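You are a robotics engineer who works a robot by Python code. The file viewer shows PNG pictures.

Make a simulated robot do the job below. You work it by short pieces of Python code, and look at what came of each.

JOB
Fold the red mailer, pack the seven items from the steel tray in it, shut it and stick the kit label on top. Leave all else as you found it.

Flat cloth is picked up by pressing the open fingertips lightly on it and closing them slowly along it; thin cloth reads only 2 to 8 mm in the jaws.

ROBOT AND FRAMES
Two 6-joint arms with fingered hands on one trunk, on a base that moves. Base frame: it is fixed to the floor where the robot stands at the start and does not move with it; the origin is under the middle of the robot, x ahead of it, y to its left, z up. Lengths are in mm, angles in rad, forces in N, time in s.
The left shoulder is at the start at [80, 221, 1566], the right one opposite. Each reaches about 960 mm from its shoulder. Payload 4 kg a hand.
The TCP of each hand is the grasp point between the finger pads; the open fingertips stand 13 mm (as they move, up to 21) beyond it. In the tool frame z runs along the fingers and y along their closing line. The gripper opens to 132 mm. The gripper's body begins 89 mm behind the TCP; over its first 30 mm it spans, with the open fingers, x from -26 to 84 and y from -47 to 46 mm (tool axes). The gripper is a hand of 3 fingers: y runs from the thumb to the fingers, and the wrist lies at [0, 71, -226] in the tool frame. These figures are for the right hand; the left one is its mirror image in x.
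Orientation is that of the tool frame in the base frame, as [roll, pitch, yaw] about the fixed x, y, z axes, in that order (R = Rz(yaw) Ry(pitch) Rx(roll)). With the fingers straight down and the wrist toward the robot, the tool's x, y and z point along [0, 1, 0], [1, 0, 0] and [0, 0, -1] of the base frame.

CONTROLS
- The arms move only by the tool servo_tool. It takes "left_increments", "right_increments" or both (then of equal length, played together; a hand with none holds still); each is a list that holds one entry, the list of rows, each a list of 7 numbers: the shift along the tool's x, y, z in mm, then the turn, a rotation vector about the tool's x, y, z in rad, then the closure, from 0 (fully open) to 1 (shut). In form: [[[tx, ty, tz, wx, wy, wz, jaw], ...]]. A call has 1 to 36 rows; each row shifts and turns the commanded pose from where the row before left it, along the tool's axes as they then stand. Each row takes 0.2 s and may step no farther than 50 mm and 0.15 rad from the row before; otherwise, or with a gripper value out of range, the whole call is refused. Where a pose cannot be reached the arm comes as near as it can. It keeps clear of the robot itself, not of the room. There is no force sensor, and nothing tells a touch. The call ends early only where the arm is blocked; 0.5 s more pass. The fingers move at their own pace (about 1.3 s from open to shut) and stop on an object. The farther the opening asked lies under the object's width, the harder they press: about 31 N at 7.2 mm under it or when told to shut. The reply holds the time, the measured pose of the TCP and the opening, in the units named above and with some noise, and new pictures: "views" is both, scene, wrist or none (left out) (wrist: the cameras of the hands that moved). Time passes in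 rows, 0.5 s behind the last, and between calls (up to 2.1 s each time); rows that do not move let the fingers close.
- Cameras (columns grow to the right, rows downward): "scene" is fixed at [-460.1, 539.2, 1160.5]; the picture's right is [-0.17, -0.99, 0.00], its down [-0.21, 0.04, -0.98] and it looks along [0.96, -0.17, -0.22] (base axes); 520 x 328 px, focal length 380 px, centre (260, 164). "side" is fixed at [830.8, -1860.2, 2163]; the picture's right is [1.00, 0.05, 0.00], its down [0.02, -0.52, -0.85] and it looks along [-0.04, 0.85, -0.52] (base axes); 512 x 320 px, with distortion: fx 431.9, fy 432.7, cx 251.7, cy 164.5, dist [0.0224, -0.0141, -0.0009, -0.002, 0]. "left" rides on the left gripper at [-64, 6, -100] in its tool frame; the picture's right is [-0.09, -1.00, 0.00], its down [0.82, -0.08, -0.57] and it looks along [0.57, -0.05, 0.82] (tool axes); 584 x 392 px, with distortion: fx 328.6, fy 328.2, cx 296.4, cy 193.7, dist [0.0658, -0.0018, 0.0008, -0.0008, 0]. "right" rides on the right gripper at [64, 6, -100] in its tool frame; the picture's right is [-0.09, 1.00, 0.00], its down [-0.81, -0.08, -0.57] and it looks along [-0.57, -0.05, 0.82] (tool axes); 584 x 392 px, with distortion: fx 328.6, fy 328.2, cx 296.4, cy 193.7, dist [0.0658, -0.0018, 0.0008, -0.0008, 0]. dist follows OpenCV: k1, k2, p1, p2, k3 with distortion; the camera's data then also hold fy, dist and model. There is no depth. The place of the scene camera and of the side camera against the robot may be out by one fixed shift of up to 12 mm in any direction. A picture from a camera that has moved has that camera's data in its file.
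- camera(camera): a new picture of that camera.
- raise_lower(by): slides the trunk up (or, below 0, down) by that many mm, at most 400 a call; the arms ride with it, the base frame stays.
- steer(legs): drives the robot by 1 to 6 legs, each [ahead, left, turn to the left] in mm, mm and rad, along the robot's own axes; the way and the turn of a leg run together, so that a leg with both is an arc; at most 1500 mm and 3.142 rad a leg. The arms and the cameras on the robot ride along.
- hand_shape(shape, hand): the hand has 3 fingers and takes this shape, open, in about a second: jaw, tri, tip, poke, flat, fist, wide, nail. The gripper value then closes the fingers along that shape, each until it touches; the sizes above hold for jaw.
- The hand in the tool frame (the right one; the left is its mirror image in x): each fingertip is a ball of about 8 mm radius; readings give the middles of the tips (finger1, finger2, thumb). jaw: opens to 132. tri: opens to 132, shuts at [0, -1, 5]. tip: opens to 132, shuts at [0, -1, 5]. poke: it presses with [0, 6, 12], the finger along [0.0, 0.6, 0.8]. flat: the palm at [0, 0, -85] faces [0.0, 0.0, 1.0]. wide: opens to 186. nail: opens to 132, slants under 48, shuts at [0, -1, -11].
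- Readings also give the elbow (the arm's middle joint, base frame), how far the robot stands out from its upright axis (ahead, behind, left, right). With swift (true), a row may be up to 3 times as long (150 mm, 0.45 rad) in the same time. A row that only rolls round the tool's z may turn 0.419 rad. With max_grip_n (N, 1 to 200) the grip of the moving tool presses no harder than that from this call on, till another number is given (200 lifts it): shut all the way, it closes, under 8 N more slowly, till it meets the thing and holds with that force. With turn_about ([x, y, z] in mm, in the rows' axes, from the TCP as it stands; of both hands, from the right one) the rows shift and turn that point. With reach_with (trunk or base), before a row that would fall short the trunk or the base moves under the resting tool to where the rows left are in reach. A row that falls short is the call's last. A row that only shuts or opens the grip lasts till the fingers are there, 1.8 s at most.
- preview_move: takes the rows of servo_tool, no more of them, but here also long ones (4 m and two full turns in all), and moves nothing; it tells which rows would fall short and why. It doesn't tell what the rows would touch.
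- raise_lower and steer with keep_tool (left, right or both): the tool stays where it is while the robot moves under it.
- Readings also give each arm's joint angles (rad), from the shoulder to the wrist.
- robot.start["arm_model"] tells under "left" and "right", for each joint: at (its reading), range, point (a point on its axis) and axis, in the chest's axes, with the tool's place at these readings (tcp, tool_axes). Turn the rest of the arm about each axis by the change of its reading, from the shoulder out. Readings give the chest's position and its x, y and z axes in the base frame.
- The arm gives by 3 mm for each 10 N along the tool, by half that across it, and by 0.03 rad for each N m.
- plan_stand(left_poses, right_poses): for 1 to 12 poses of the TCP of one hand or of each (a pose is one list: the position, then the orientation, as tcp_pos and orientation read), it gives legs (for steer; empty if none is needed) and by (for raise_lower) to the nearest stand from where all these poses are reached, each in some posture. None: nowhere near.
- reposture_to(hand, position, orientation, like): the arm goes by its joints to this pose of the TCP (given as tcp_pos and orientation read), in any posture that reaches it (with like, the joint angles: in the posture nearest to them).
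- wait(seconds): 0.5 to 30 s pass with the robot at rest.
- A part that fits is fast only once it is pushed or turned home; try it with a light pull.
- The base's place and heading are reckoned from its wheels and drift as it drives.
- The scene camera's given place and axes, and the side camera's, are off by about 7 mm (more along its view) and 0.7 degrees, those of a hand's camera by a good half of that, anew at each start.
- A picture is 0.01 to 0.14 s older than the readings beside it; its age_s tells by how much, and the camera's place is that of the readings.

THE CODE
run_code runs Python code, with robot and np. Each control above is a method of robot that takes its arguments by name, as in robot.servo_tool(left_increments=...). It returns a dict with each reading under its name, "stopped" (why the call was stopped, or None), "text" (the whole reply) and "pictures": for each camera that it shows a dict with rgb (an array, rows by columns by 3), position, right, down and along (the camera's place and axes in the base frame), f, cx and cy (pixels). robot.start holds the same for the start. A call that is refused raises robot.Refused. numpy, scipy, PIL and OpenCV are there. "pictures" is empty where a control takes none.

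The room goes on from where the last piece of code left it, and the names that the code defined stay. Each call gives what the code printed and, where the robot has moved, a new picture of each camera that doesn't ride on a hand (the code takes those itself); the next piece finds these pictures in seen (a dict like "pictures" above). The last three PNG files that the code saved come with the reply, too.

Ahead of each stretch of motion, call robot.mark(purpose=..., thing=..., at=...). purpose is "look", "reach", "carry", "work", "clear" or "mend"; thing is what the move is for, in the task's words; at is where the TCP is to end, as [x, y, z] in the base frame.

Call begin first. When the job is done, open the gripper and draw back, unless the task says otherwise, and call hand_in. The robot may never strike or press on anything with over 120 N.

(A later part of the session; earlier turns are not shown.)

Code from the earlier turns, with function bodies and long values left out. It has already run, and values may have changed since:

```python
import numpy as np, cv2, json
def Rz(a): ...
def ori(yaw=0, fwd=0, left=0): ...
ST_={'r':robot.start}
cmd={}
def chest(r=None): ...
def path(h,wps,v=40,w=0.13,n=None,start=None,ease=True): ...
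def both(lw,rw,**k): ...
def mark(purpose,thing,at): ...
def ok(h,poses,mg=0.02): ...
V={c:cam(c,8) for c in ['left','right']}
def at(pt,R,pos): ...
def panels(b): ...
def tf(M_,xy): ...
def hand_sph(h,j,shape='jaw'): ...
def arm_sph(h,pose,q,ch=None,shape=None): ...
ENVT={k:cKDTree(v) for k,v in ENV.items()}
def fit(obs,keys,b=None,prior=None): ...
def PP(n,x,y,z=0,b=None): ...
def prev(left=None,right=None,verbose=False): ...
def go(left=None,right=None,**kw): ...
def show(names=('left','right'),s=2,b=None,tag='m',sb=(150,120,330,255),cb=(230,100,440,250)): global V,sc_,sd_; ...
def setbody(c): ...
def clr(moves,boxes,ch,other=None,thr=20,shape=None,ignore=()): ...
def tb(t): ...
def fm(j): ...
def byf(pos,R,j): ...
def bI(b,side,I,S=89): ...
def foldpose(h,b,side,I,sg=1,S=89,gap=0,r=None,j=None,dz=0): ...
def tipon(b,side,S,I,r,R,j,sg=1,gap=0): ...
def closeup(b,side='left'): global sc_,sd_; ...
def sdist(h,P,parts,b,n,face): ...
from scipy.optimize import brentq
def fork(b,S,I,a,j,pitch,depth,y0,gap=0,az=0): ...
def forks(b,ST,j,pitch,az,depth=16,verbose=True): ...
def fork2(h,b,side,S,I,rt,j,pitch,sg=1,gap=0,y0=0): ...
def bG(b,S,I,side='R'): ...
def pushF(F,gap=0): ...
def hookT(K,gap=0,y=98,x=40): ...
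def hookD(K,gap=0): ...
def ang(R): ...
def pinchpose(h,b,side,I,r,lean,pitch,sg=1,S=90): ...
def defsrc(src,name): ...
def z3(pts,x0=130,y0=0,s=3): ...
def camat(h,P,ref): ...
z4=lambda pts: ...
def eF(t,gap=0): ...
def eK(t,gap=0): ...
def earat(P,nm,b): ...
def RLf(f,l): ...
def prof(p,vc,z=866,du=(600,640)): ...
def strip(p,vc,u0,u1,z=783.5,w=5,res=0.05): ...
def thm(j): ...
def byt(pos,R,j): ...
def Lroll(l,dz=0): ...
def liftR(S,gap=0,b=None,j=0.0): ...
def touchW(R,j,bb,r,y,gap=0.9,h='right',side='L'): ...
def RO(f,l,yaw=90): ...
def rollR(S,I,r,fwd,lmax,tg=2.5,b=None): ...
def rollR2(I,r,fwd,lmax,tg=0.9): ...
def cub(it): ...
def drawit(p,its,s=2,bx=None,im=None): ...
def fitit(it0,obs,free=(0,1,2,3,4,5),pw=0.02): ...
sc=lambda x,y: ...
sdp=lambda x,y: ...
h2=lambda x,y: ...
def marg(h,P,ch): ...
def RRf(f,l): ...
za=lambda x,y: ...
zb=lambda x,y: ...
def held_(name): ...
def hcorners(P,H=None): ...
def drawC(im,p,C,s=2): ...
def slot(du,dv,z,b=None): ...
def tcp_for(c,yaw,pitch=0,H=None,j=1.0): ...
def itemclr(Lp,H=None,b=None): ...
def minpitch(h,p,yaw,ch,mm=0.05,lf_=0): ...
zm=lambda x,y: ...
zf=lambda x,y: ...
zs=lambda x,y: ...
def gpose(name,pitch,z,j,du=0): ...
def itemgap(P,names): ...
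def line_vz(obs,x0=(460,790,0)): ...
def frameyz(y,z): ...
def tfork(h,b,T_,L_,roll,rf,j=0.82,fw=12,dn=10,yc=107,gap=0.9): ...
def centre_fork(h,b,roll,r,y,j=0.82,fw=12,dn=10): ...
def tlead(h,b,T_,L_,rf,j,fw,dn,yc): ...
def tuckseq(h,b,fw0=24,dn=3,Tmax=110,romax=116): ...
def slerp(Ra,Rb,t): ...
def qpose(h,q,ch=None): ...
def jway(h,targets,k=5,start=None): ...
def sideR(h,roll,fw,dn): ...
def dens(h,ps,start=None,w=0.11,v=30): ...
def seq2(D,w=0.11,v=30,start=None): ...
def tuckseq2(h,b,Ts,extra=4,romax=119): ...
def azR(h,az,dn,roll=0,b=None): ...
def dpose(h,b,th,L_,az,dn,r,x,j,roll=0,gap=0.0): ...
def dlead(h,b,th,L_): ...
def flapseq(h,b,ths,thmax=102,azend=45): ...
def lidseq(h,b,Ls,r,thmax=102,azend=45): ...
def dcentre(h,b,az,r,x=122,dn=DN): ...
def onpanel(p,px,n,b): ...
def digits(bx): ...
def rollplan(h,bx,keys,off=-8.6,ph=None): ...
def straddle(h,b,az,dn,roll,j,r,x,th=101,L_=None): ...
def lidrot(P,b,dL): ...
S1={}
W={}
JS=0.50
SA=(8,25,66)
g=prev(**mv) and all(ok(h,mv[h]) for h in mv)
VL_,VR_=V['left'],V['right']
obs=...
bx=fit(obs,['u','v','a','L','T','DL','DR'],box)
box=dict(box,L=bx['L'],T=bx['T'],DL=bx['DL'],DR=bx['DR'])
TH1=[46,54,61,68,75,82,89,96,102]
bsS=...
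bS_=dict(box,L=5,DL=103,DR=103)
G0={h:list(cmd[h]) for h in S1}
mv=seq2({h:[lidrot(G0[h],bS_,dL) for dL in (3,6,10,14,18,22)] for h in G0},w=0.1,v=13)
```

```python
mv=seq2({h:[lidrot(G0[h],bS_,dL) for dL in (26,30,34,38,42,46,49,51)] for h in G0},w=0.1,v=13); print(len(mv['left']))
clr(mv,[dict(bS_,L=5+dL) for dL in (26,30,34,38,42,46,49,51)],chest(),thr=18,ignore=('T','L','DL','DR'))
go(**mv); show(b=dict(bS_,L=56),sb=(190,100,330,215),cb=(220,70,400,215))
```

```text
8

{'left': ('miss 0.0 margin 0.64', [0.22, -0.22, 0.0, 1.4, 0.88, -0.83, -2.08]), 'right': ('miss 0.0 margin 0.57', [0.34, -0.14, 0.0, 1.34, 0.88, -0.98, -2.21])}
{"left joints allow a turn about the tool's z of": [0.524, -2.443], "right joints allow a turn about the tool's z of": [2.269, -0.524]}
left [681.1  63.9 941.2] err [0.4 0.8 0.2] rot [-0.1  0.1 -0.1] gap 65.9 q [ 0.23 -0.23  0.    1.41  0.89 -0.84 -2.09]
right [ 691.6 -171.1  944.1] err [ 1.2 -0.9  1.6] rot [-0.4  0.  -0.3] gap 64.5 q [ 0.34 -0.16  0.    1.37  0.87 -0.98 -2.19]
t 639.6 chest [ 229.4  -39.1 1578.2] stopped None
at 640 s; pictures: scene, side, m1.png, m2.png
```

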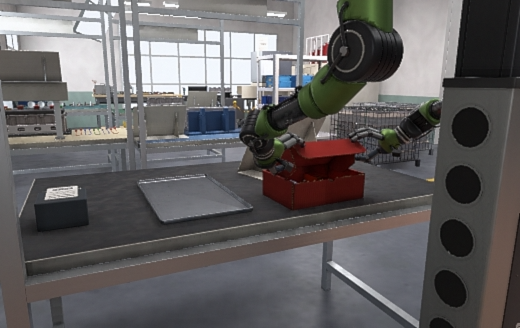

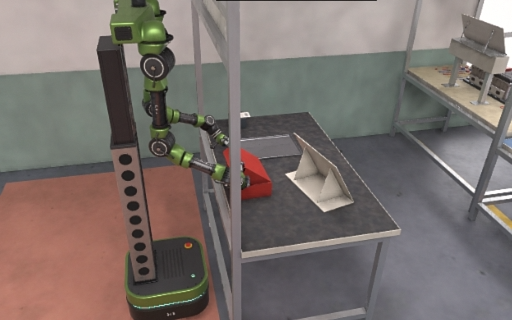

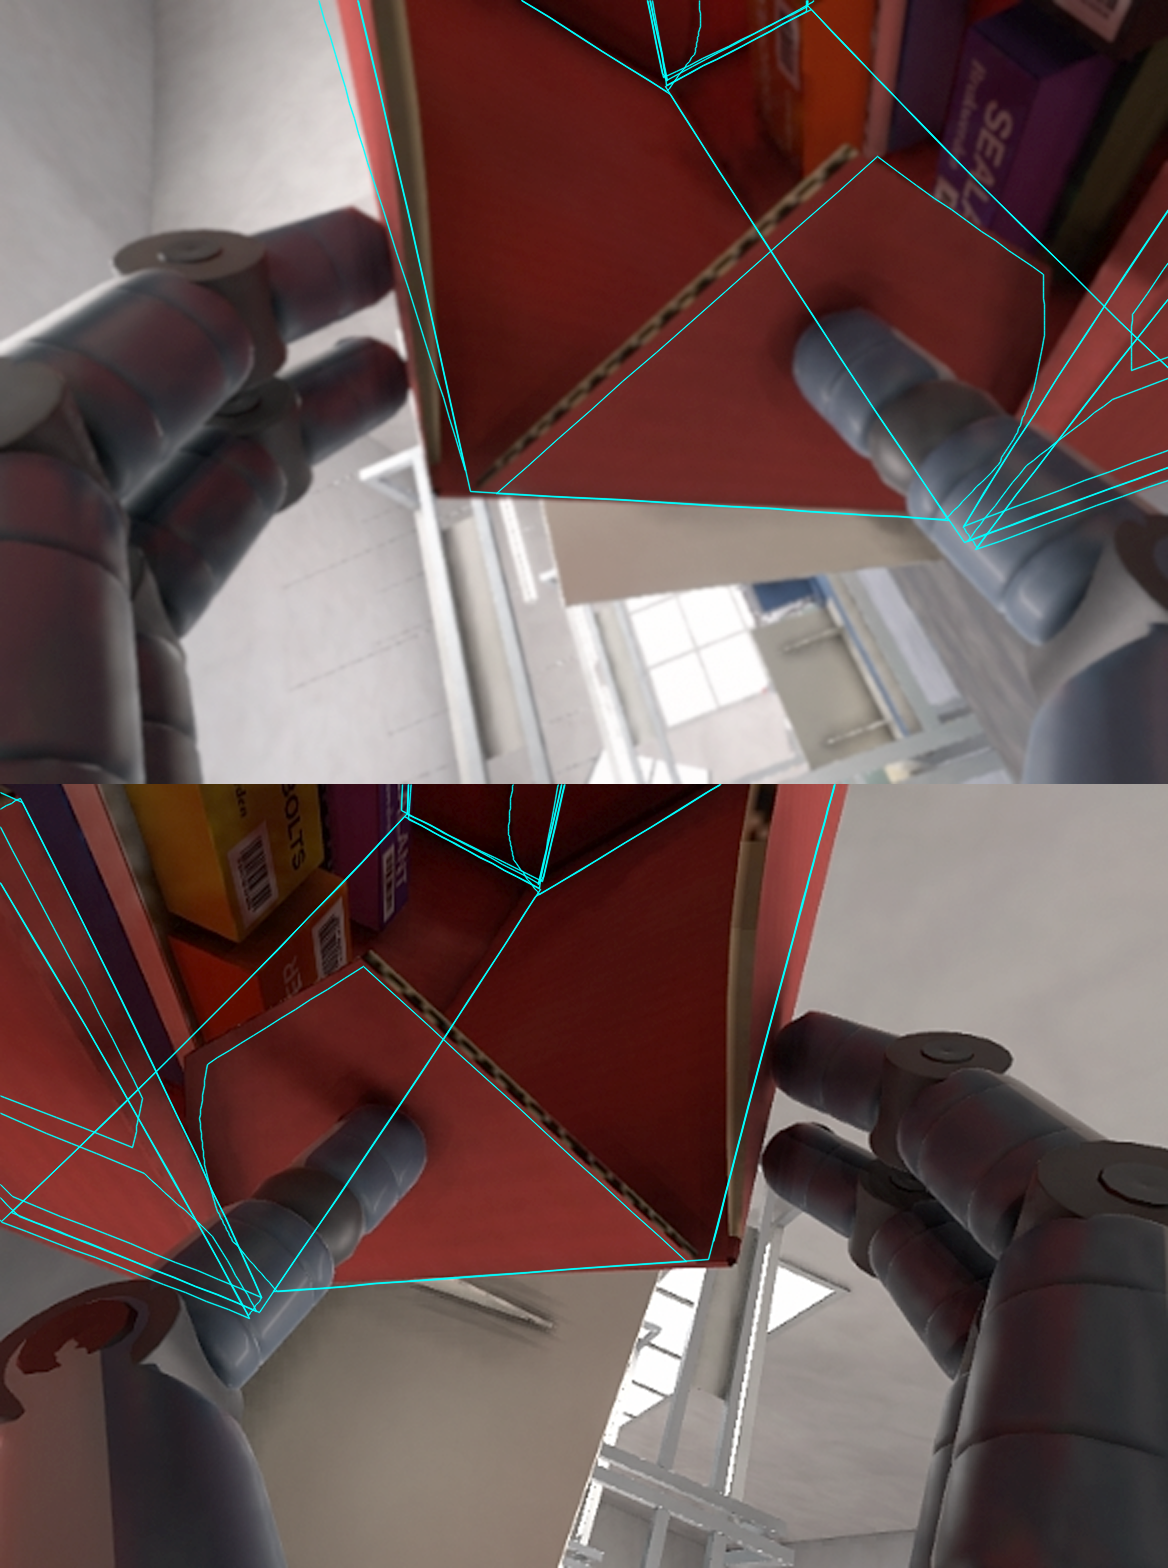

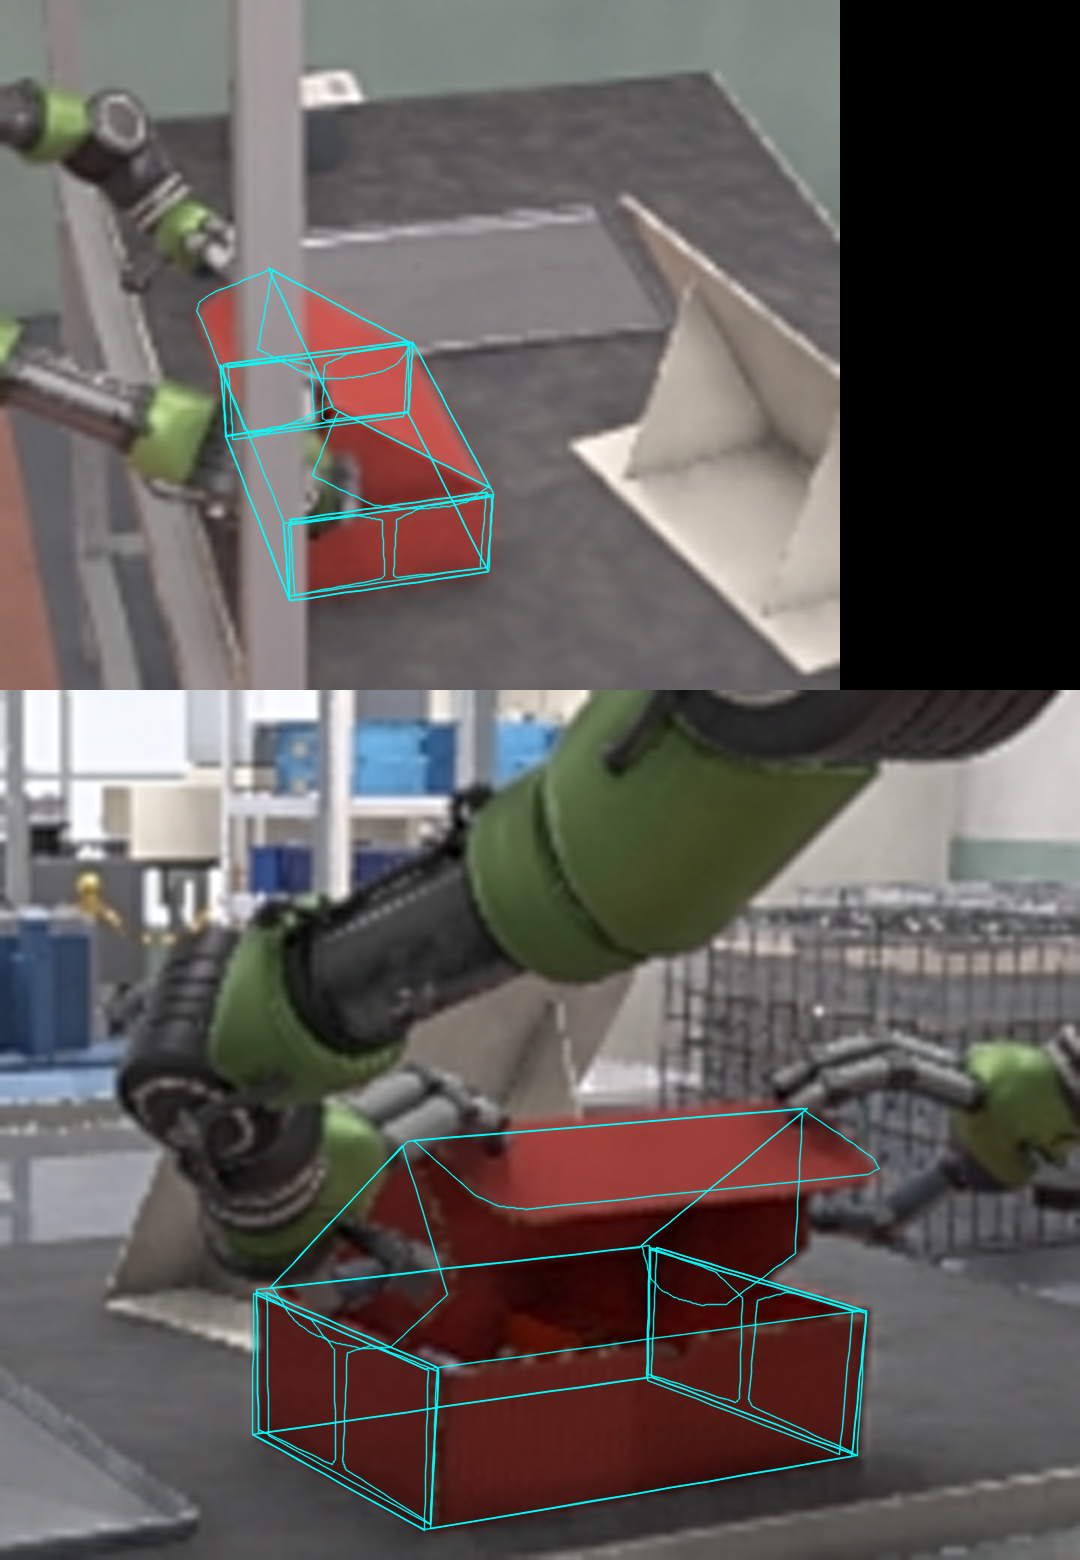

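```python
VL_,VR_=V['left'],V['right']; sc6=(6,220,70)
obs=[(VL_,2,'DR',[(73,-146,0)],[(852,150)]),(VL_,2,'DR',[(0,-174,0),(73,-146,0)],[(490,472),(700,280)]),(VL_,2,'L',[(182,128,0)],[(440,490)]),(VL_,2,'L',[(0,-128,0)],[(668,92)]),(VL_,2,'T',[(0,124,0),(60,124,0)],[(412,100),(433,400)]),
(VR_,2,'DL',[(73,146,0)],[(368,172)]),(VR_,2,'DL',[(0,174,0),(73,146,0)],[(690,462),(520,318)]),(VR_,2,'L',[(182,-128,0)],[(732,474)]),(VR_,2,'L',[(0,128,0)],[(540,108)]),(VR_,2,'T',[(0,-124,0),(60,-124,0)],[(745,130),(735,400)])]
b0=dict(bS_,L=55,T=64,LL=182); bx=fit(obs,['u','v','L','T','DL','DR'],b0)
box=dict(b0,L=bx['L'],T=bx['T'],DL=90,DR=90); box['c']=(b0['c']+bx['c'])/2; print(box['c'])
def fingerT(b,pt,off=9.0):
    """tuck angle when its outer face rests on a ball at pt"""
    f=lambda T_:-((np.array(pt)-panels(dict(b,T=T_))['T'][0][:3,3])@panels(dict(b,T=T_))['T'][0][:3,2])-off
    return brentq(f,40,140)
Mb=panels(box)['base'][0]; toB=lambda X:((np.array(X)-Mb[:3,3])@Mb[:3,:3])
print('F top',toB(PP('F',84,0,1.5)).round(1))
for xb,zb in ((84,113),(83,110),(85,108)):
    pt=tf(Mb,np.array([[xb,0,zb]]))[0]; out=[]
    for L_ in (55,60,64,67,70,73):
        T_=fingerT(dict(box,L=L_),pt); bb=dict(box,L=L_,T=T_); M_=panels(bb)['T'][0]
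        out.append((L_,round(T_),round((pt-M_[:3,3])@M_[:3,0]),toB(PP('T',77,0,-1.5,bb))[[0,2]].round(0).tolist()))
    print(xb,zb,out)
```

```text
{'u': 736.3, 'v': -51.4, 'L': 55.4, 'T': 63.1, 'DL': 102.6, 'DR': 105.0} rms px 1.53
[737.91 -51.19 782.  ]
F top [95.1 -0.  84. ]
84 113 [(55, 110, 86, [74.0, 119.0]), (60, 109, 70, [78.0, 105.0]), (64, 108, 58, [80.0, 93.0]), (67, 109, 48, [80.0, 83.0]), (70, 110, 38, [78.0, 74.0]), (73, 113, 29, [73.0, 65.0])]
83 110 [(55, 111, 88, [73.0, 119.0]), (60, 110, 73, [77.0, 104.0]), (64, 110, 60, [78.0, 92.0]), (67, 110, 51, [78.0, 83.0]), (70, 112, 41, [76.0, 74.0]), (73, 114, 31, [71.0, 65.0])]
85 108 [(55, 110, 91, [74.0, 119.0]), (60, 109, 75, [78.0, 105.0]), (64, 108, 63, [80.0, 93.0]), (67, 108, 53, [80.0, 84.0]), (70, 109, 44, [79.0, 74.0]), (73, 111, 34, [76.0, 65.0])]
at 640 s; pictures: none, as the robot has not moved
```

```python
print(hand_sph('right',1.0,'jaw')['f1tip'].round(0).tolist(),hand_sph('right',1.0,'jaw')['thtip'].round(0).tolist())
TIPS=('f1tip','f2tip','thtip','f1','f2','th')
def press(h,R,b,n,x,y,gap=0.0,j=1.0):
    M_=panels(b)[n][0]; hs=hand_sph(h,j,'jaw'); tp=[hs[k][0,:3] for k in ('f1tip','f2tip','thtip')]; t=max(tp,key=lambda t:(R@t)@M_[:3,2])
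    P=[at(t,R,PP(n,x,y,-12,b)),R,j]
    for k in range(4): P[0]=P[0]+M_[:3,2]*(sdist(h,P,TIPS,b,n,-1)-gap)
    return P
KEY=[(55.5,63,64),(55.5,72,63),(55.5,81,62),(56,90,61),(57.5,98,60),(60,104,60),(63,106,60),(66,106,52),(69,106,43),(72,106,34)]
bsK=[dict(box,L=a,T=t) for a,t,r in KEY]
for RL_,RR_ in ((ori(-125,4,-15),azR('right',65,40,90)),(ori(-110,4,-15),azR('right',55,38,90)),(ori(-125,4,-25),azR('right',75,42,90))):
    PLs=[press('left',RL_,b,'L',100,15) for b in bsK]; PRs=[press('right',RR_,b,'T',k[2],-12) for b,k in zip(bsK,KEY)]
    print(ang(RR_),PLs[0][0].round(0),PRs[0][0].round(0),PRs[-1][0].round(0))
    clr({'left':PLs,'right':PRs},bsK,chest(),thr=30)
```

```text
[[12.0, 1.0, 3.0, 8.0], [12.0, 4.0, 0.0, 8.0], [12.0, 8.0, -3.0, 8.0], [12.0, 11.0, -6.0, 8.0], [12.0, 14.0, -9.0, 8.0], [12.0, 17.0, -12.0, 8.0]] [[0.0, -1.0, 3.0, 8.0], [0.0, -4.0, 0.0, 8.0], [0.0, -8.0, -3.0, 8.0], [0.0, -11.0, -6.0, 8.0], [0.0, -14.0, -9.0, 8.0], [0.0, -17.0, -12.0, 8.0]]
[38.5 43.  28.5] [768. -40. 937.] [618. -58. 954.] [643. -57. 895.]
l.f1tip-L 1@9 | r.f2tip-T 1@9 | r.f2-T 1@9 | r.thtip-T 2@0 | r.f2-L 3@9 | r.f1tip-T 5@0 | l.f1-L 6@0 | l.thtip-L 6@9 | r.f2tip-L 8@9 | r.th-T 9@0 | r.f1-T 11@9 | l.f2tip-L 12@9 | r.f1-L 13@9 | r.f1tip-L 16@9 | r.thtip-F 17@9 | l.th-L 18@9 | r.th-F 18@8 | r.f1tip-F 20@9 | l.f2-L 21@0 | r.f2tip-F 21@9
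{'left': ('miss 0.0 margin 0.70', [-0.52, 0.21, 0.0, 1.24, -0.53, -1.26, -1.47]), 'right': ('miss 0.0 margin 0.67', [-0.57, -0.26, 0.0, 1.61, -0.02, -1.18, 0.1])}
[50.9 38.9 37.7] [769. -38. 936.] [616. -60. 954.] [641. -59. 895.]
l.f1tip-L 1@9 | r.f2tip-T 1@9 | r.f2-T 1@9 | r.thtip-T 3@0 | r.f2-L 4@9 | l.thtip-L 6@9 | r.f1tip-T 7@0 | r.th-T 8@0 | l.f1-L 9@3 | r.f2tip-L 9@9 | l.f2tip-L 12@9 | r.f1-T 15@9 | l.th-L 16@9 | r.f1-L 17@9 | r.thtip-F 17@9 | r.th-F 18@9 | r.f1tip-F 20@9 | r.f1tip-L 20@9 | r.f2tip-F 21@9 | l.f2-L 24@8
{'left': ('miss 0.0 margin 0.55', [-0.51, 0.26, 0.0, 1.18, -0.5, -1.41, -1.28]), 'right': ('miss 0.0 margin 0.71', [-0.48, -0.28, 0.0, 1.61, 0.04, -1.13, -0.18])}
[24.7 45.3 18.1] [768. -39. 938.] [620. -57. 954.] [644. -56. 895.]
l.f1tip-L 1@9 | r.f2tip-T 1@8 | r.f2-T 1@9 | r.f2-L 2@9 | r.thtip-T 2@0 | r.f1tip-T 4@0 | l.f1-L 7@0 | l.thtip-L 7@9 | r.f1-T 7@9 | r.f2tip-L 8@9 | r.f1-L 9@9 | r.th-T 9@0 | r.f1tip-L 13@9 | l.f2tip-L 14@9 | l.th-L 16@9 | r.thtip-F 18@9 | r.th-F 19@8 | r.f1tip-F 20@9 | r.f2tip-F 21@9 | l.f2-L 24@0 | l.cam-L 25@0 | l.cam-T 25@0
{'left': ('miss 0.0 margin 0.80', [-0.44, 0.16, 0.0, 1.3, -0.37, -1.15, -1.53]), 'right': ('miss 0.0 margin 0.61', [-0.64, -0.23, 0.0, 1.6, -0.05, -1.24, 0.36])}
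at 640 s; pictures: none, as the robot has not moved
```

```python
RL_=ori(-118,4,-18); RRk=lambda T_:azR('right',60,np.interp(T_,[60,106],[42,27]),90)
ev=Rz(box['a']+180)@np.array([0,1.,0]); eu=Rz(box['a']+180)@np.array([1.,0,0]); ez=np.array([0,0,1.])
pl,Rl,_=cmd['left']; pr,Rr,_=cmd['right']
A={'left':[[pl+ev*14,Rl,JS]],'right':[[pr-ev*14,Rr,JS]]}
m1=seq2(A,v=5)
HL=press('left',RL_,box,'L',100,15,gap=1.0); nL=-panels(box)['L'][0][:3,2]
l2=path('left',[[pl+ev*38+ez*28+eu*4,slerp(Rl,RL_,0.2),0.6],[pl+ev*5+ez*62+eu*60,slerp(Rl,RL_,0.7),1.0],[HL[0]+nL*28+ev*10,RL_,1.0],HL],v=32,start=m1['left'][-1])
bt=dict(box,T=54); HR=press('right',RRk(60),bt,'T',63,-12,gap=8)
r2=path('right',[[pr-ev*36+ez*25-eu*8,slerp(Rr,HR[1],0.15),0.62],[pr-ev*5+ez*55-eu*55,slerp(Rr,HR[1],0.65),1.0],[HR[0]+ez*22-eu*10-ev*15,HR[1],1.0],HR],v=32,start=m1['right'][-1])
print(len(m1['left']),len(l2),len(r2))
clr({'left':l2},[box],chest(),other={'right':m1['right'][-1]},thr=14)
clr({'right':r2},[bt],chest(),other={'left':HL},thr=14)
mvA={'left':m1['left']+l2,'right':m1['right']}; print(prev(**mvA),ok('left',mvA['left']),ok('right',m1['right']+r2))
PLs=[press('left',RL_,b,'L',100,15) for b in bsK]; PRs=[press('right',RRk(k[1]),b,'T',k[2],-12) for b,k in zip(bsK,KEY)]
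clr({'left':PLs,'right':PRs},bsK,chest(),thr=22)
```

```text
3 12 11
l.f1tip-L 2@11 | r.f1tip-T 2@11 | r.f2tip-L 2@0 | r.f2tip-T 2@0 | r.thtip-DL 4@0 | l.f1tip-T 6@0 | l.f2tip-L 7@0 | l.f2tip-T 7@0 | l.f1-L 9@11 | l.thtip-L 10@11 | r.f2tip-DL 13@11
{'left': ('miss 0.0 margin 0.62', [-0.48, 0.24, 0.0, 1.27, -0.46, -1.35, -1.44]), 'right': ('miss 0.0 margin 0.76', [0.38, -0.13, 0.0, 1.32, 0.88, -1.01, -2.24])}
r.elbow-body -1@3 | l.f1tip-L 2@10 | r.f1tip-T 6@0 | l.f1-L 9@10 | r.f2tip-T 9@10 | l.thtip-L 10@0 | r.f2tip-L 10@0 | r.thtip-T 10@10 | r.th-T 13@10
{'right': ('miss 0.0 margin 0.53', [-0.58, -0.36, 0.0, 1.93, -0.0, -1.43, 0.02]), 'left': ('miss 0.0 margin 0.66', [-0.48, 0.24, 0.0, 1.27, -0.46, -1.35, -1.44])}
True True True
l.f1tip-L 1@9 | r.f2tip-T 1@9 | r.thtip-T 3@0 | r.f2-T 5@9 | l.thtip-L 6@9 | r.f1tip-T 6@0 | l.f1-L 8@2 | r.f2-L 9@9 | r.th-T 9@0 | l.f2tip-L 12@9 | r.f2tip-L 12@9 | r.th-F 13@9 | r.thtip-F 15@9 | l.th-L 16@9 | r.f1-T 17@9 | r.f1tip-F 20@9 | r.f1-L 20@9 | r.f2tip-F 21@9
{'left': ('miss 0.0 margin 0.66', [-0.49, 0.22, 0.0, 1.24, -0.47, -1.3, -1.39]), 'right': ('miss 0.0 margin 0.65', [-0.52, -0.33, 0.0, 1.55, 0.02, -0.82, -0.05])}
at 640 s; pictures: scene, side
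```

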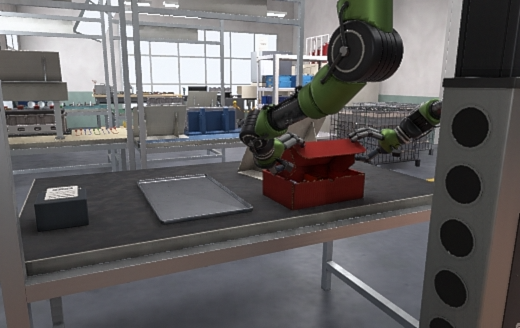

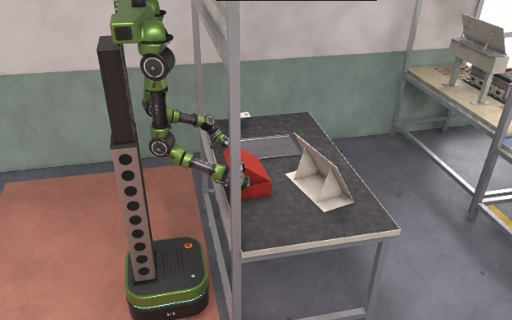

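```python
def elbow_body(h,ps):
    q=np.array(ST_['r'][h+'_joint angles']); out=[]
    for P in ps:
        O,q,e=arm_sph(h,P,q,chest(),'jaw'); out.append(round(min((ENVT['body'].query(sp[:,:3])[0]-sp[:,3]).min() for k,sp in O.items() if k in ('elbow','fore','wrist'))))
    return out
setbody(chest()[0])
print(elbow_body('right',[cmd['right']]+r2),elbow_body('right',r2+PRs)[-10:],elbow_body('left',[cmd['left']]+l2))
for az in (45,50):
    RRk=lambda T_:azR('right',az,np.interp(T_,[60,106],[42,27]),85)
    HR=press('right',RRk(60),bt,'T',63,-15,gap=8)
    r2=path('right',[[pr-ev*36+ez*25+eu*2,slerp(Rr,HR[1],0.45),0.62],[pr+ez*55-eu*40,slerp(Rr,HR[1],0.9),1.0],[HR[0]+ez*22-eu*4-ev*15,HR[1],1.0],HR],v=32,start=m1['right'][-1])
    PRs=[press('right',RRk(k[1]),b,'T',k[2],-15) for b,k in zip(bsK,KEY)]
    print(az,elbow_body('right',r2+PRs)); clr({'right':r2},[bt],chest(),other={'left':HL},thr=12); clr({'left':PLs,'right':PRs},bsK,chest(),thr=16)
```

```text
[50, 45, 24, 6, -1, 1, 10, 32, 65, 88, 89, 84] [82, 83, 82, 81, 78, 76, 74, 74, 74, 74] [32, 31, 29, 31, 39, 50, 64, 77, 91, 108, 125, 130, 123]
45 [50, 40, 32, 26, 19, 15, 20, 28, 43, 60, 68, 67, 65, 63, 61, 58, 55, 52, 51, 50, 50, 51]
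r.f1tip-T 0@0 | l.f1tip-L 2@11 | r.f2tip-L 4@0 | r.f2tip-T 4@0 | r.f1tip-L 8@1 | l.f1-L 9@11 | r.thtip-T 9@5 | l.thtip-L 10@0 | r.f2tip-DL 10@0 | r.thtip-DL 11@0
{'right': ('miss 0.0 margin 0.49', [-0.42, -0.35, 0.0, 1.92, 0.11, -1.47, -0.34]), 'left': ('miss 0.0 margin 0.66', [-0.48, 0.24, 0.0, 1.27, -0.46, -1.35, -1.44])}
l.f1tip-L 1@9 | r.f2tip-T 1@0 | r.f2-T 3@9 | r.thtip-T 4@0 | l.thtip-L 6@9 | r.f2-L 6@9 | l.f1-L 8@2 | r.f1tip-T 9@0 | r.th-T 9@0 | r.f2tip-L 10@9 | l.f2tip-L 12@9 | r.th-F 14@8
{'left': ('miss 0.0 margin 0.66', [-0.49, 0.22, 0.0, 1.24, -0.47, -1.3, -1.39]), 'right': ('miss 0.0 margin 0.61', [-0.29, -0.3, 0.0, 1.54, 0.31, -0.93, -0.62])}
50 [50, 39, 30, 24, 19, 14, 16, 23, 33, 50, 67, 73, 72, 70, 69, 67, 65, 61, 59, 57, 57, 57, 57]
r.f1tip-T 0@0 | l.f1tip-L 2@12 | r.f2tip-L 4@0 | r.f2tip-T 4@0 | r.thtip-T 7@6 | r.f1tip-L 8@2 | l.f1-L 9@12 | l.thtip-L 10@0 | r.f2tip-DL 10@0 | r.thtip-DL 11@0
{'right': ('miss 0.0 margin 0.51', [-0.46, -0.36, 0.0, 1.93, 0.09, -1.45, -0.22]), 'left': ('miss 0.0 margin 0.66', [-0.48, 0.24, 0.0, 1.27, -0.46, -1.35, -1.44])}
l.f1tip-L 1@9 | r.f2tip-T 1@0 | r.f2-T 4@9 | r.thtip-T 4@0 | l.thtip-L 6@9 | r.f2-L 7@9 | l.f1-L 8@2 | r.f1tip-T 9@0 | r.th-T 10@0 | r.f2tip-L 11@9 | l.f2tip-L 12@9 | r.th-F 14@8
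{'left': ('miss 0.0 margin 0.66', [-0.49, 0.22, 0.0, 1.24, -0.47, -1.3, -1.39]), 'right': ('miss 0.0 margin 0.63', [-0.35, -0.32, 0.0, 1.55, 0.26, -0.89, -0.46])}
at 640 s; pictures: none, as the robot has not moved
```

```python
mark('reach','lid of the mailer (hold it from above)',HL[0])
go(**mvA); show(sb=(190,100,330,215),cb=(220,70,400,215))
```

```text
{"left joints allow a turn about the tool's z of": [1.222, -4.712], "right joints allow a turn about the tool's z of": [2.094, -0.524]}
left [770.2 -38.1 937.9] err [1.2 0.7 0.2] rot [-0.3 -0.   0.1] gap 0.1 q [-0.48  0.23  0.    1.3  -0.46 -1.36 -1.44]
right [ 690.7 -185.4  944.2] err [-0.3 -1.1  1.7] rot [-0.3  0.2 -0.2] gap 65.1 q [ 0.38 -0.15  0.    1.36  0.87 -1.01 -2.22]
t 643.3 chest [ 231.1  -39.9 1580. ] stopped None
at 643 s; pictures: scene, side, m1.png, m2.png
```

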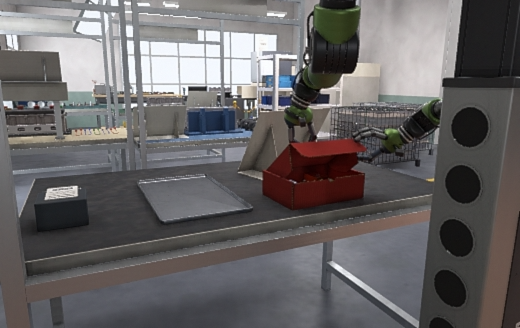

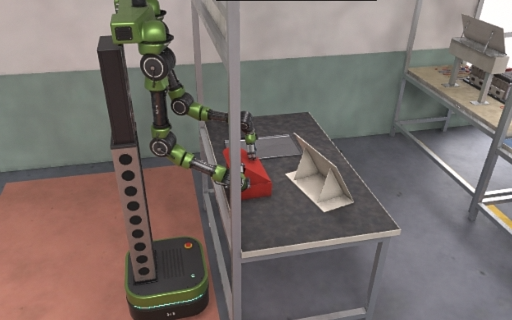

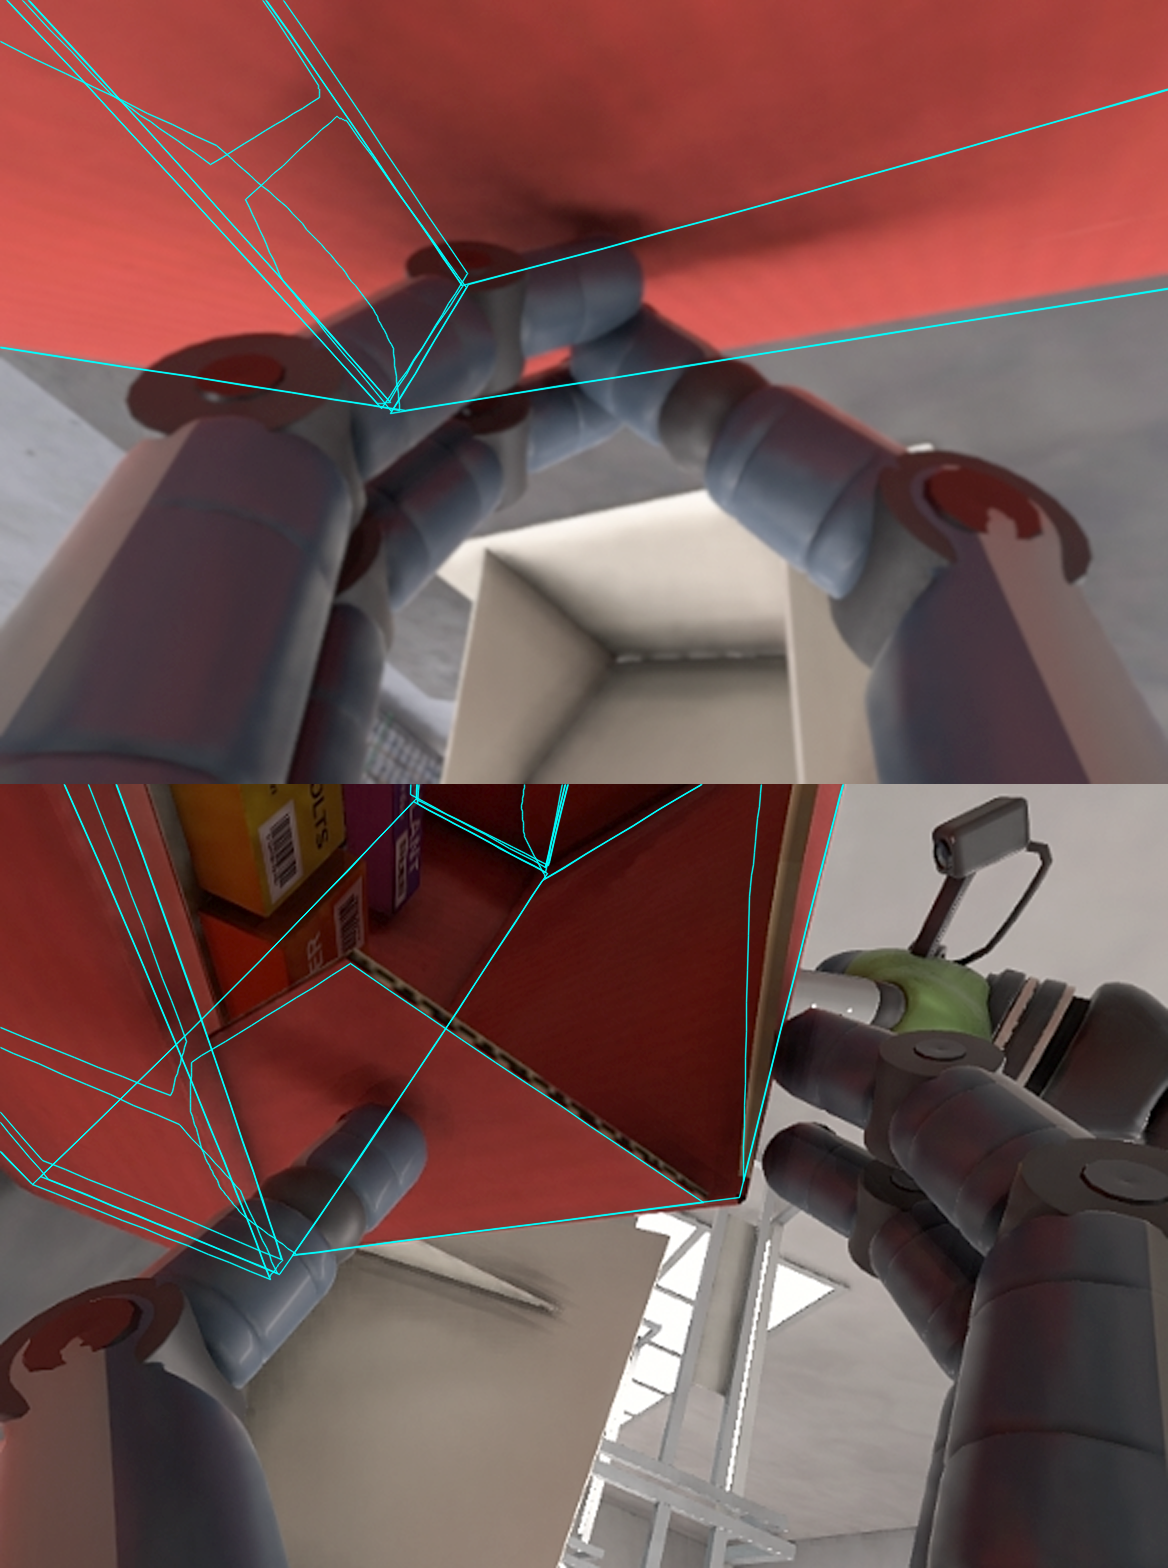

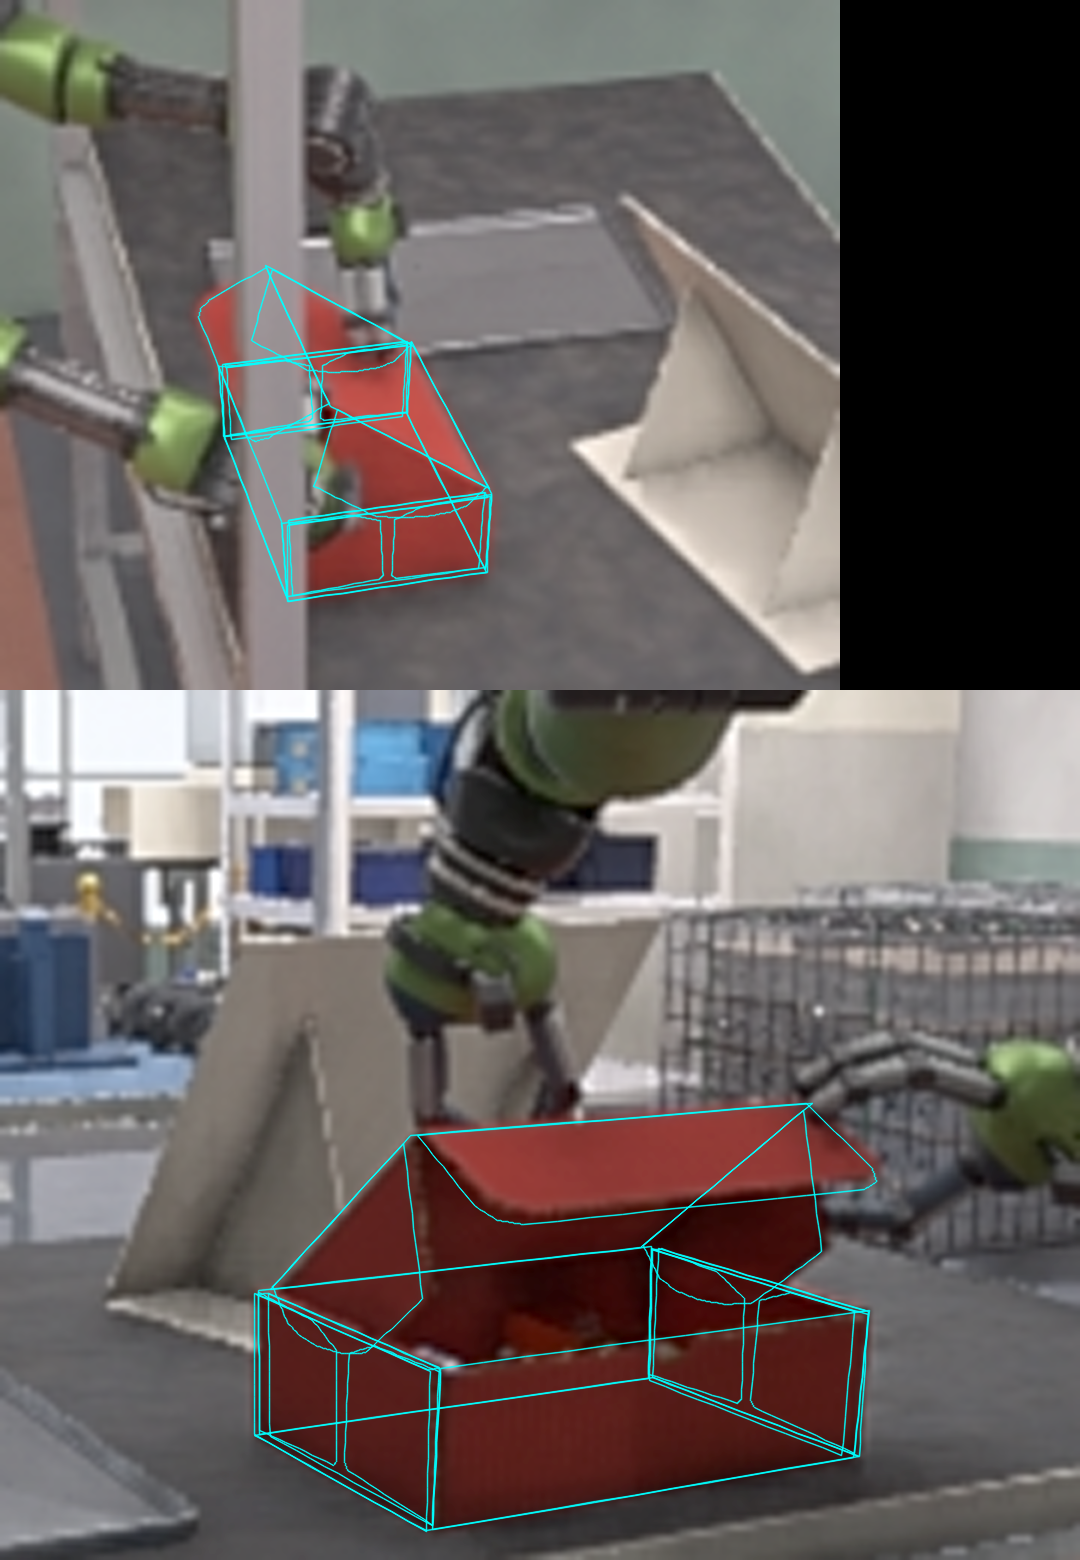

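```python
az=45; RRk=lambda T_:azR('right',45,np.interp(T_,[60,106],[42,27]),85)
HR=press('right',RRk(60),bt,'T',63,-15,gap=7)
r2=path('right',[[pr-ev*36+ez*32+eu*2,slerp(Rr,HR[1],0.42),0.62],[pr+ez*58-eu*38,slerp(Rr,HR[1],0.9),1.0],[HR[0]+ez*22-eu*4-ev*15,HR[1],1.0],HR],v=32)
print(elbow_body('right',r2)); clr({'right':r2},[bt],chest(),other={'left':HL},thr=12)
mark('reach','tuck flap of the mailer',HR[0])
go(right=r2); show(b=bt,sb=(190,100,330,215),cb=(220,70,400,215))
```

```text
[50, 39, 30, 25, 18, 16, 21, 29, 44, 61, 69, 68]
l.f1tip-L 2@11 | r.f1tip-T 2@0 | r.f2tip-L 6@0 | r.f2tip-T 6@0 | l.f1-L 9@11 | l.thtip-L 10@0 | r.thtip-T 10@11 | r.f1tip-L 11@1 | r.thtip-DL 11@0
{'right': ('miss 0.0 margin 0.48', [-0.42, -0.35, 0.0, 1.91, 0.11, -1.46, -0.34]), 'left': ('miss 0.0 margin 0.66', [-0.48, 0.24, 0.0, 1.27, -0.46, -1.35, -1.44])}
{"right joints allow a turn about the tool's z of": [3.491, -2.269]}
left [770.  -38.2 937.7] err [1.1 0.6 0. ] rot [-0.3  0.1  0. ] gap 0.1 q [-0.48  0.23  0.    1.3  -0.46 -1.36 -1.44]
right [613.3 -65.6 973.2] err [ 1.1 -1.8  1.3] rot [-0.3 -0.2 -0. ] gap 0.0 q [-0.43 -0.36  0.    1.93  0.1  -1.46 -0.32]
t 646.2 chest [ 231.4  -39.7 1579.9] stopped None
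at 646 s; pictures: scene, side, m1.png, m2.png
```

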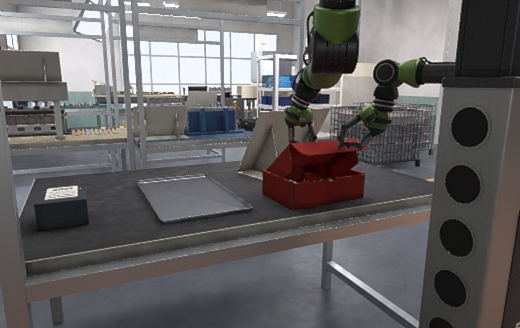

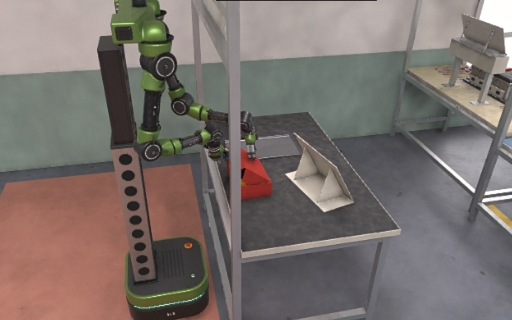

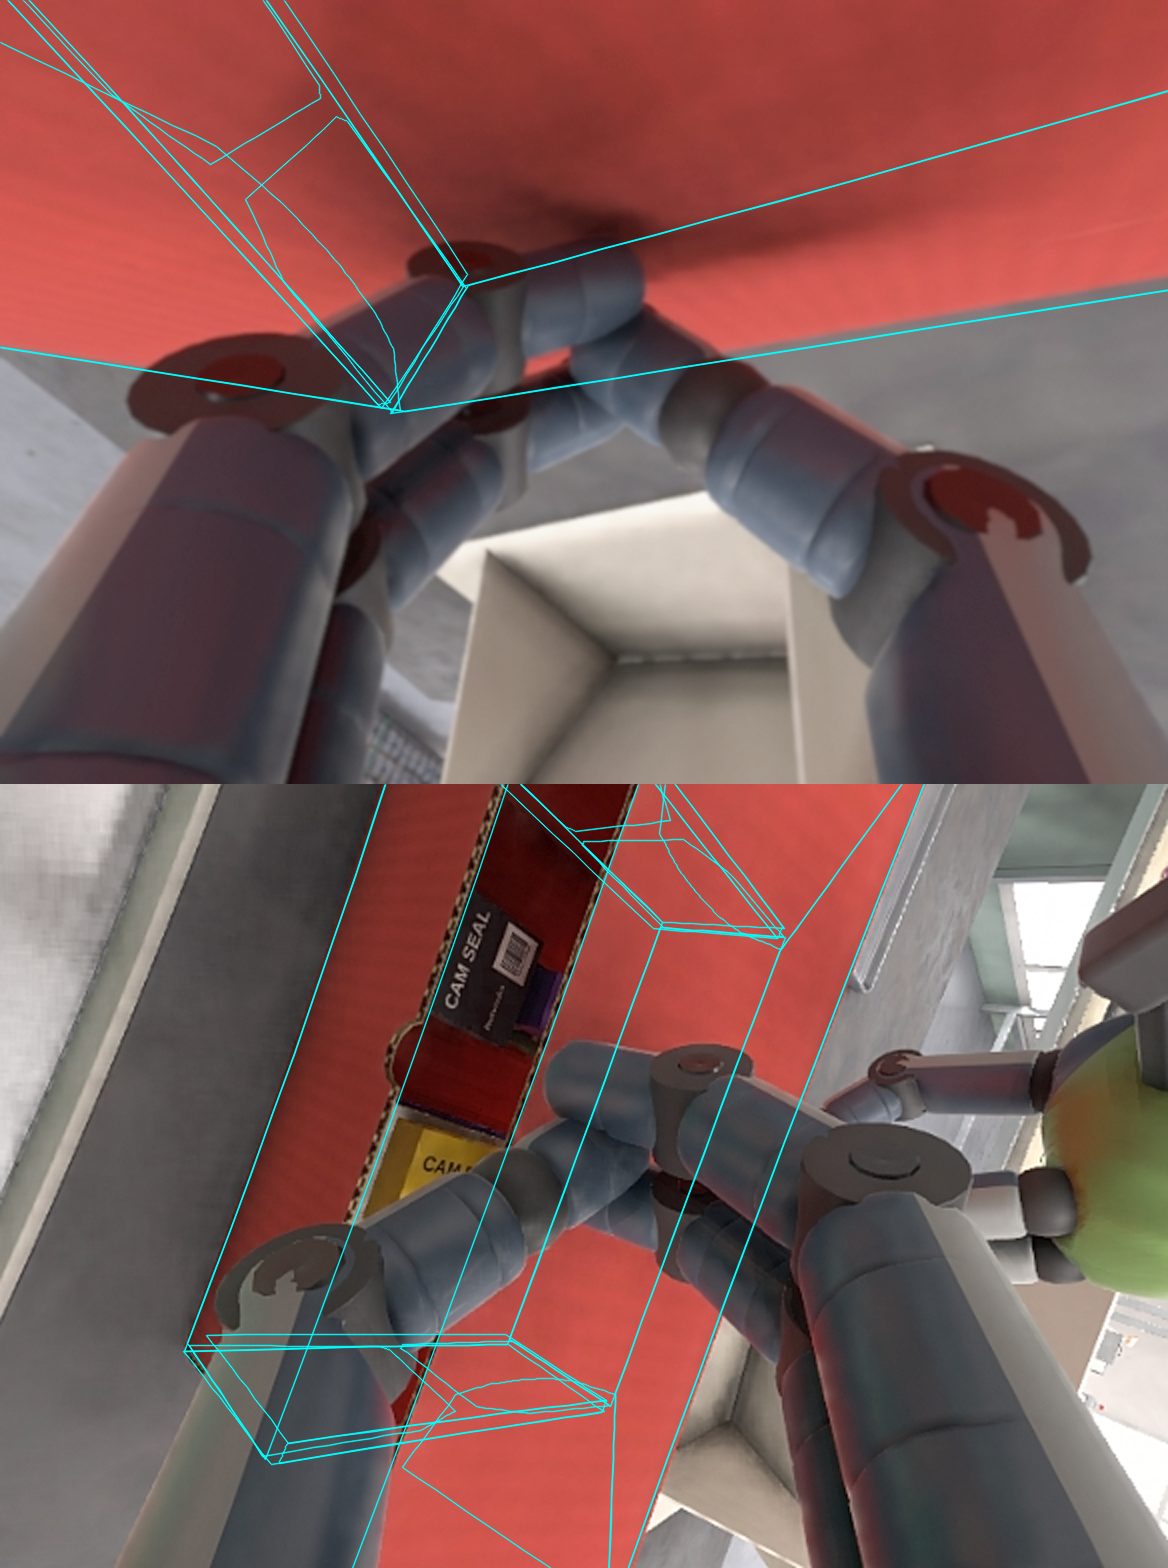

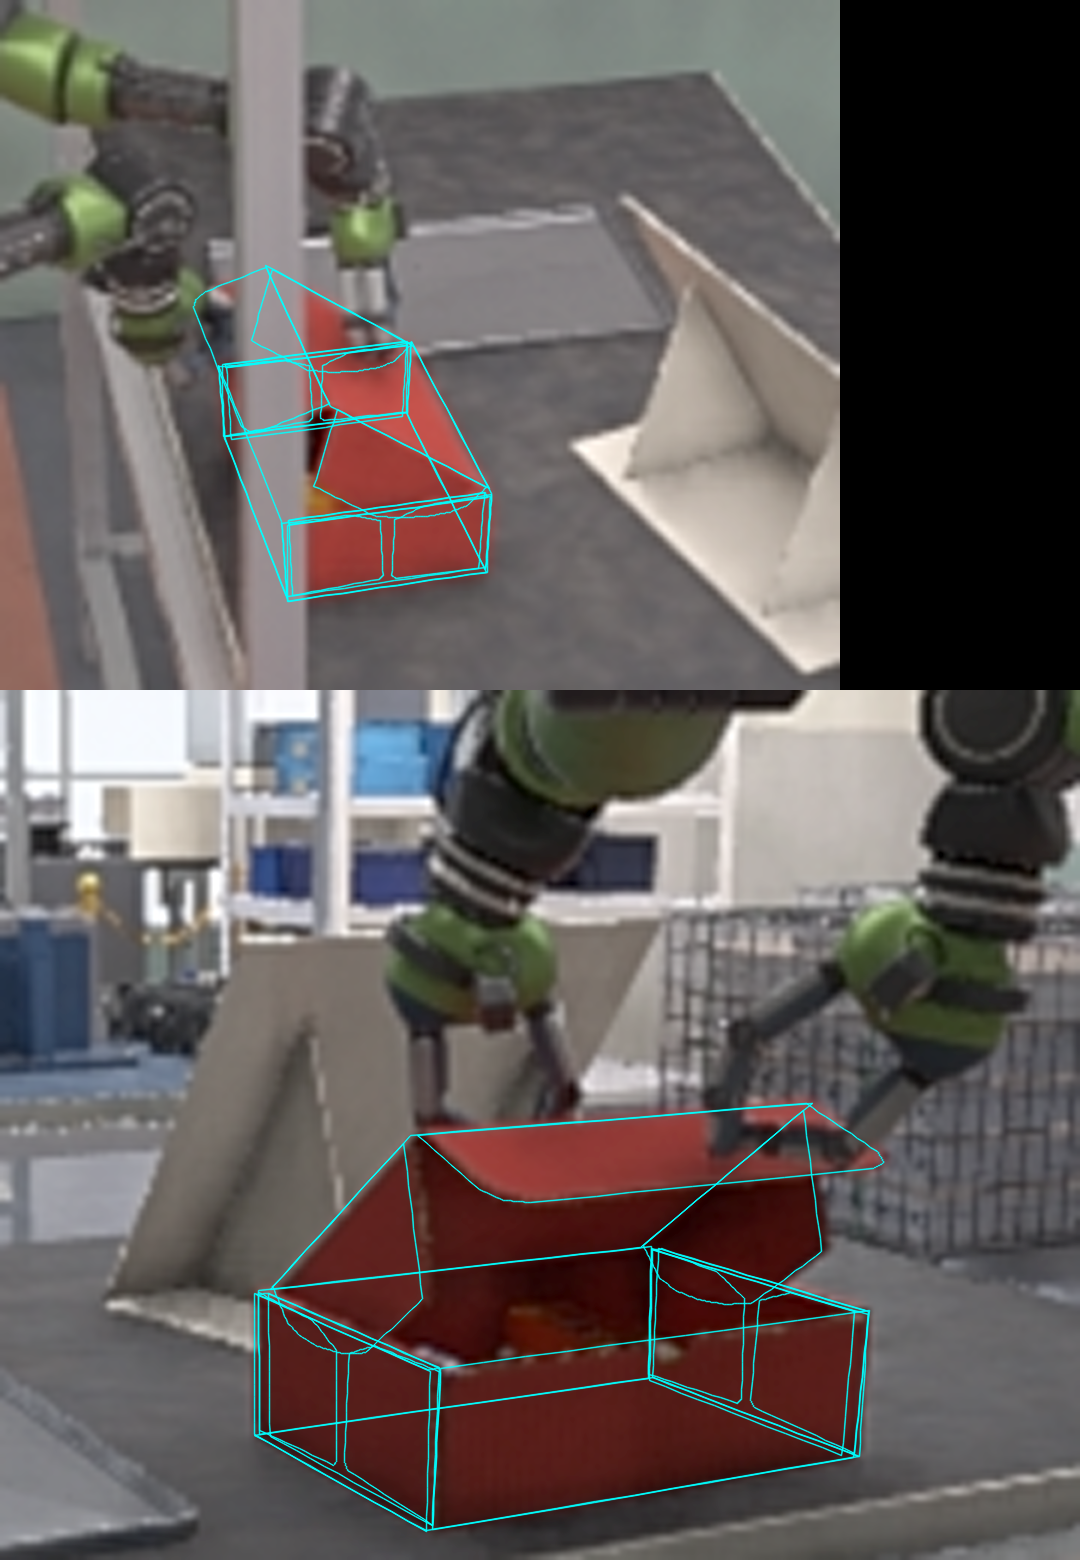

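```python
KEY=[(55.5,54,63),(55.5,63,63),(55.5,72,62),(55.5,81,61),(56,90,60),(57,97,59.5),(58.5,102,59),(61,105,59),(63.5,106,59),(66,106,52),(69,106,43),(72,106,34)]
bsK=[dict(box,L=a,T=t) for a,t,r in KEY]
PLs=[press('left',RL_,b,'L',100,15,gap=max(0,1-(k[0]-55.5))) for b,k in zip(bsK,KEY)]; PRs=[press('right',RRk(k[1]),b,'T',k[2],-15,gap=-0.5) for b,k in zip(bsK,KEY)]
PRs=[[P[0]+[-0.5,1,-1],P[1],P[2]] for P in PRs]
mark('work','tuck flap of the mailer (tuck it in)',PRs[-1][0])
mv=seq2({'left':PLs[:7],'right':PRs[:7]},w=0.1,v=8); print(len(mv['left']))
go(**mv); show(b=bsK[6],sb=(190,100,330,215),cb=(220,70,400,215))
```

```text
13
{"left joints allow a turn about the tool's z of": [1.222, -4.712], "right joints allow a turn about the tool's z of": [3.491, -2.269]}
left [765.7 -38.5 932.5] err [ 0.8  0.5 -0.3] rot [-0.3 -0.   0.1] gap 0.1 q [-0.48  0.22  0.    1.3  -0.46 -1.35 -1.44]
right [640.4 -62.7 914.7] err [-0.7 -0.6  0.6] rot [-0.4  0.2  0. ] gap 0.0 q [-0.32 -0.33  0.    1.64  0.26 -1.02 -0.55]
t 649.3 chest [ 229.9  -39.9 1579.4] stopped None
at 649 s; pictures: scene, side, m1.png, m2.png
```

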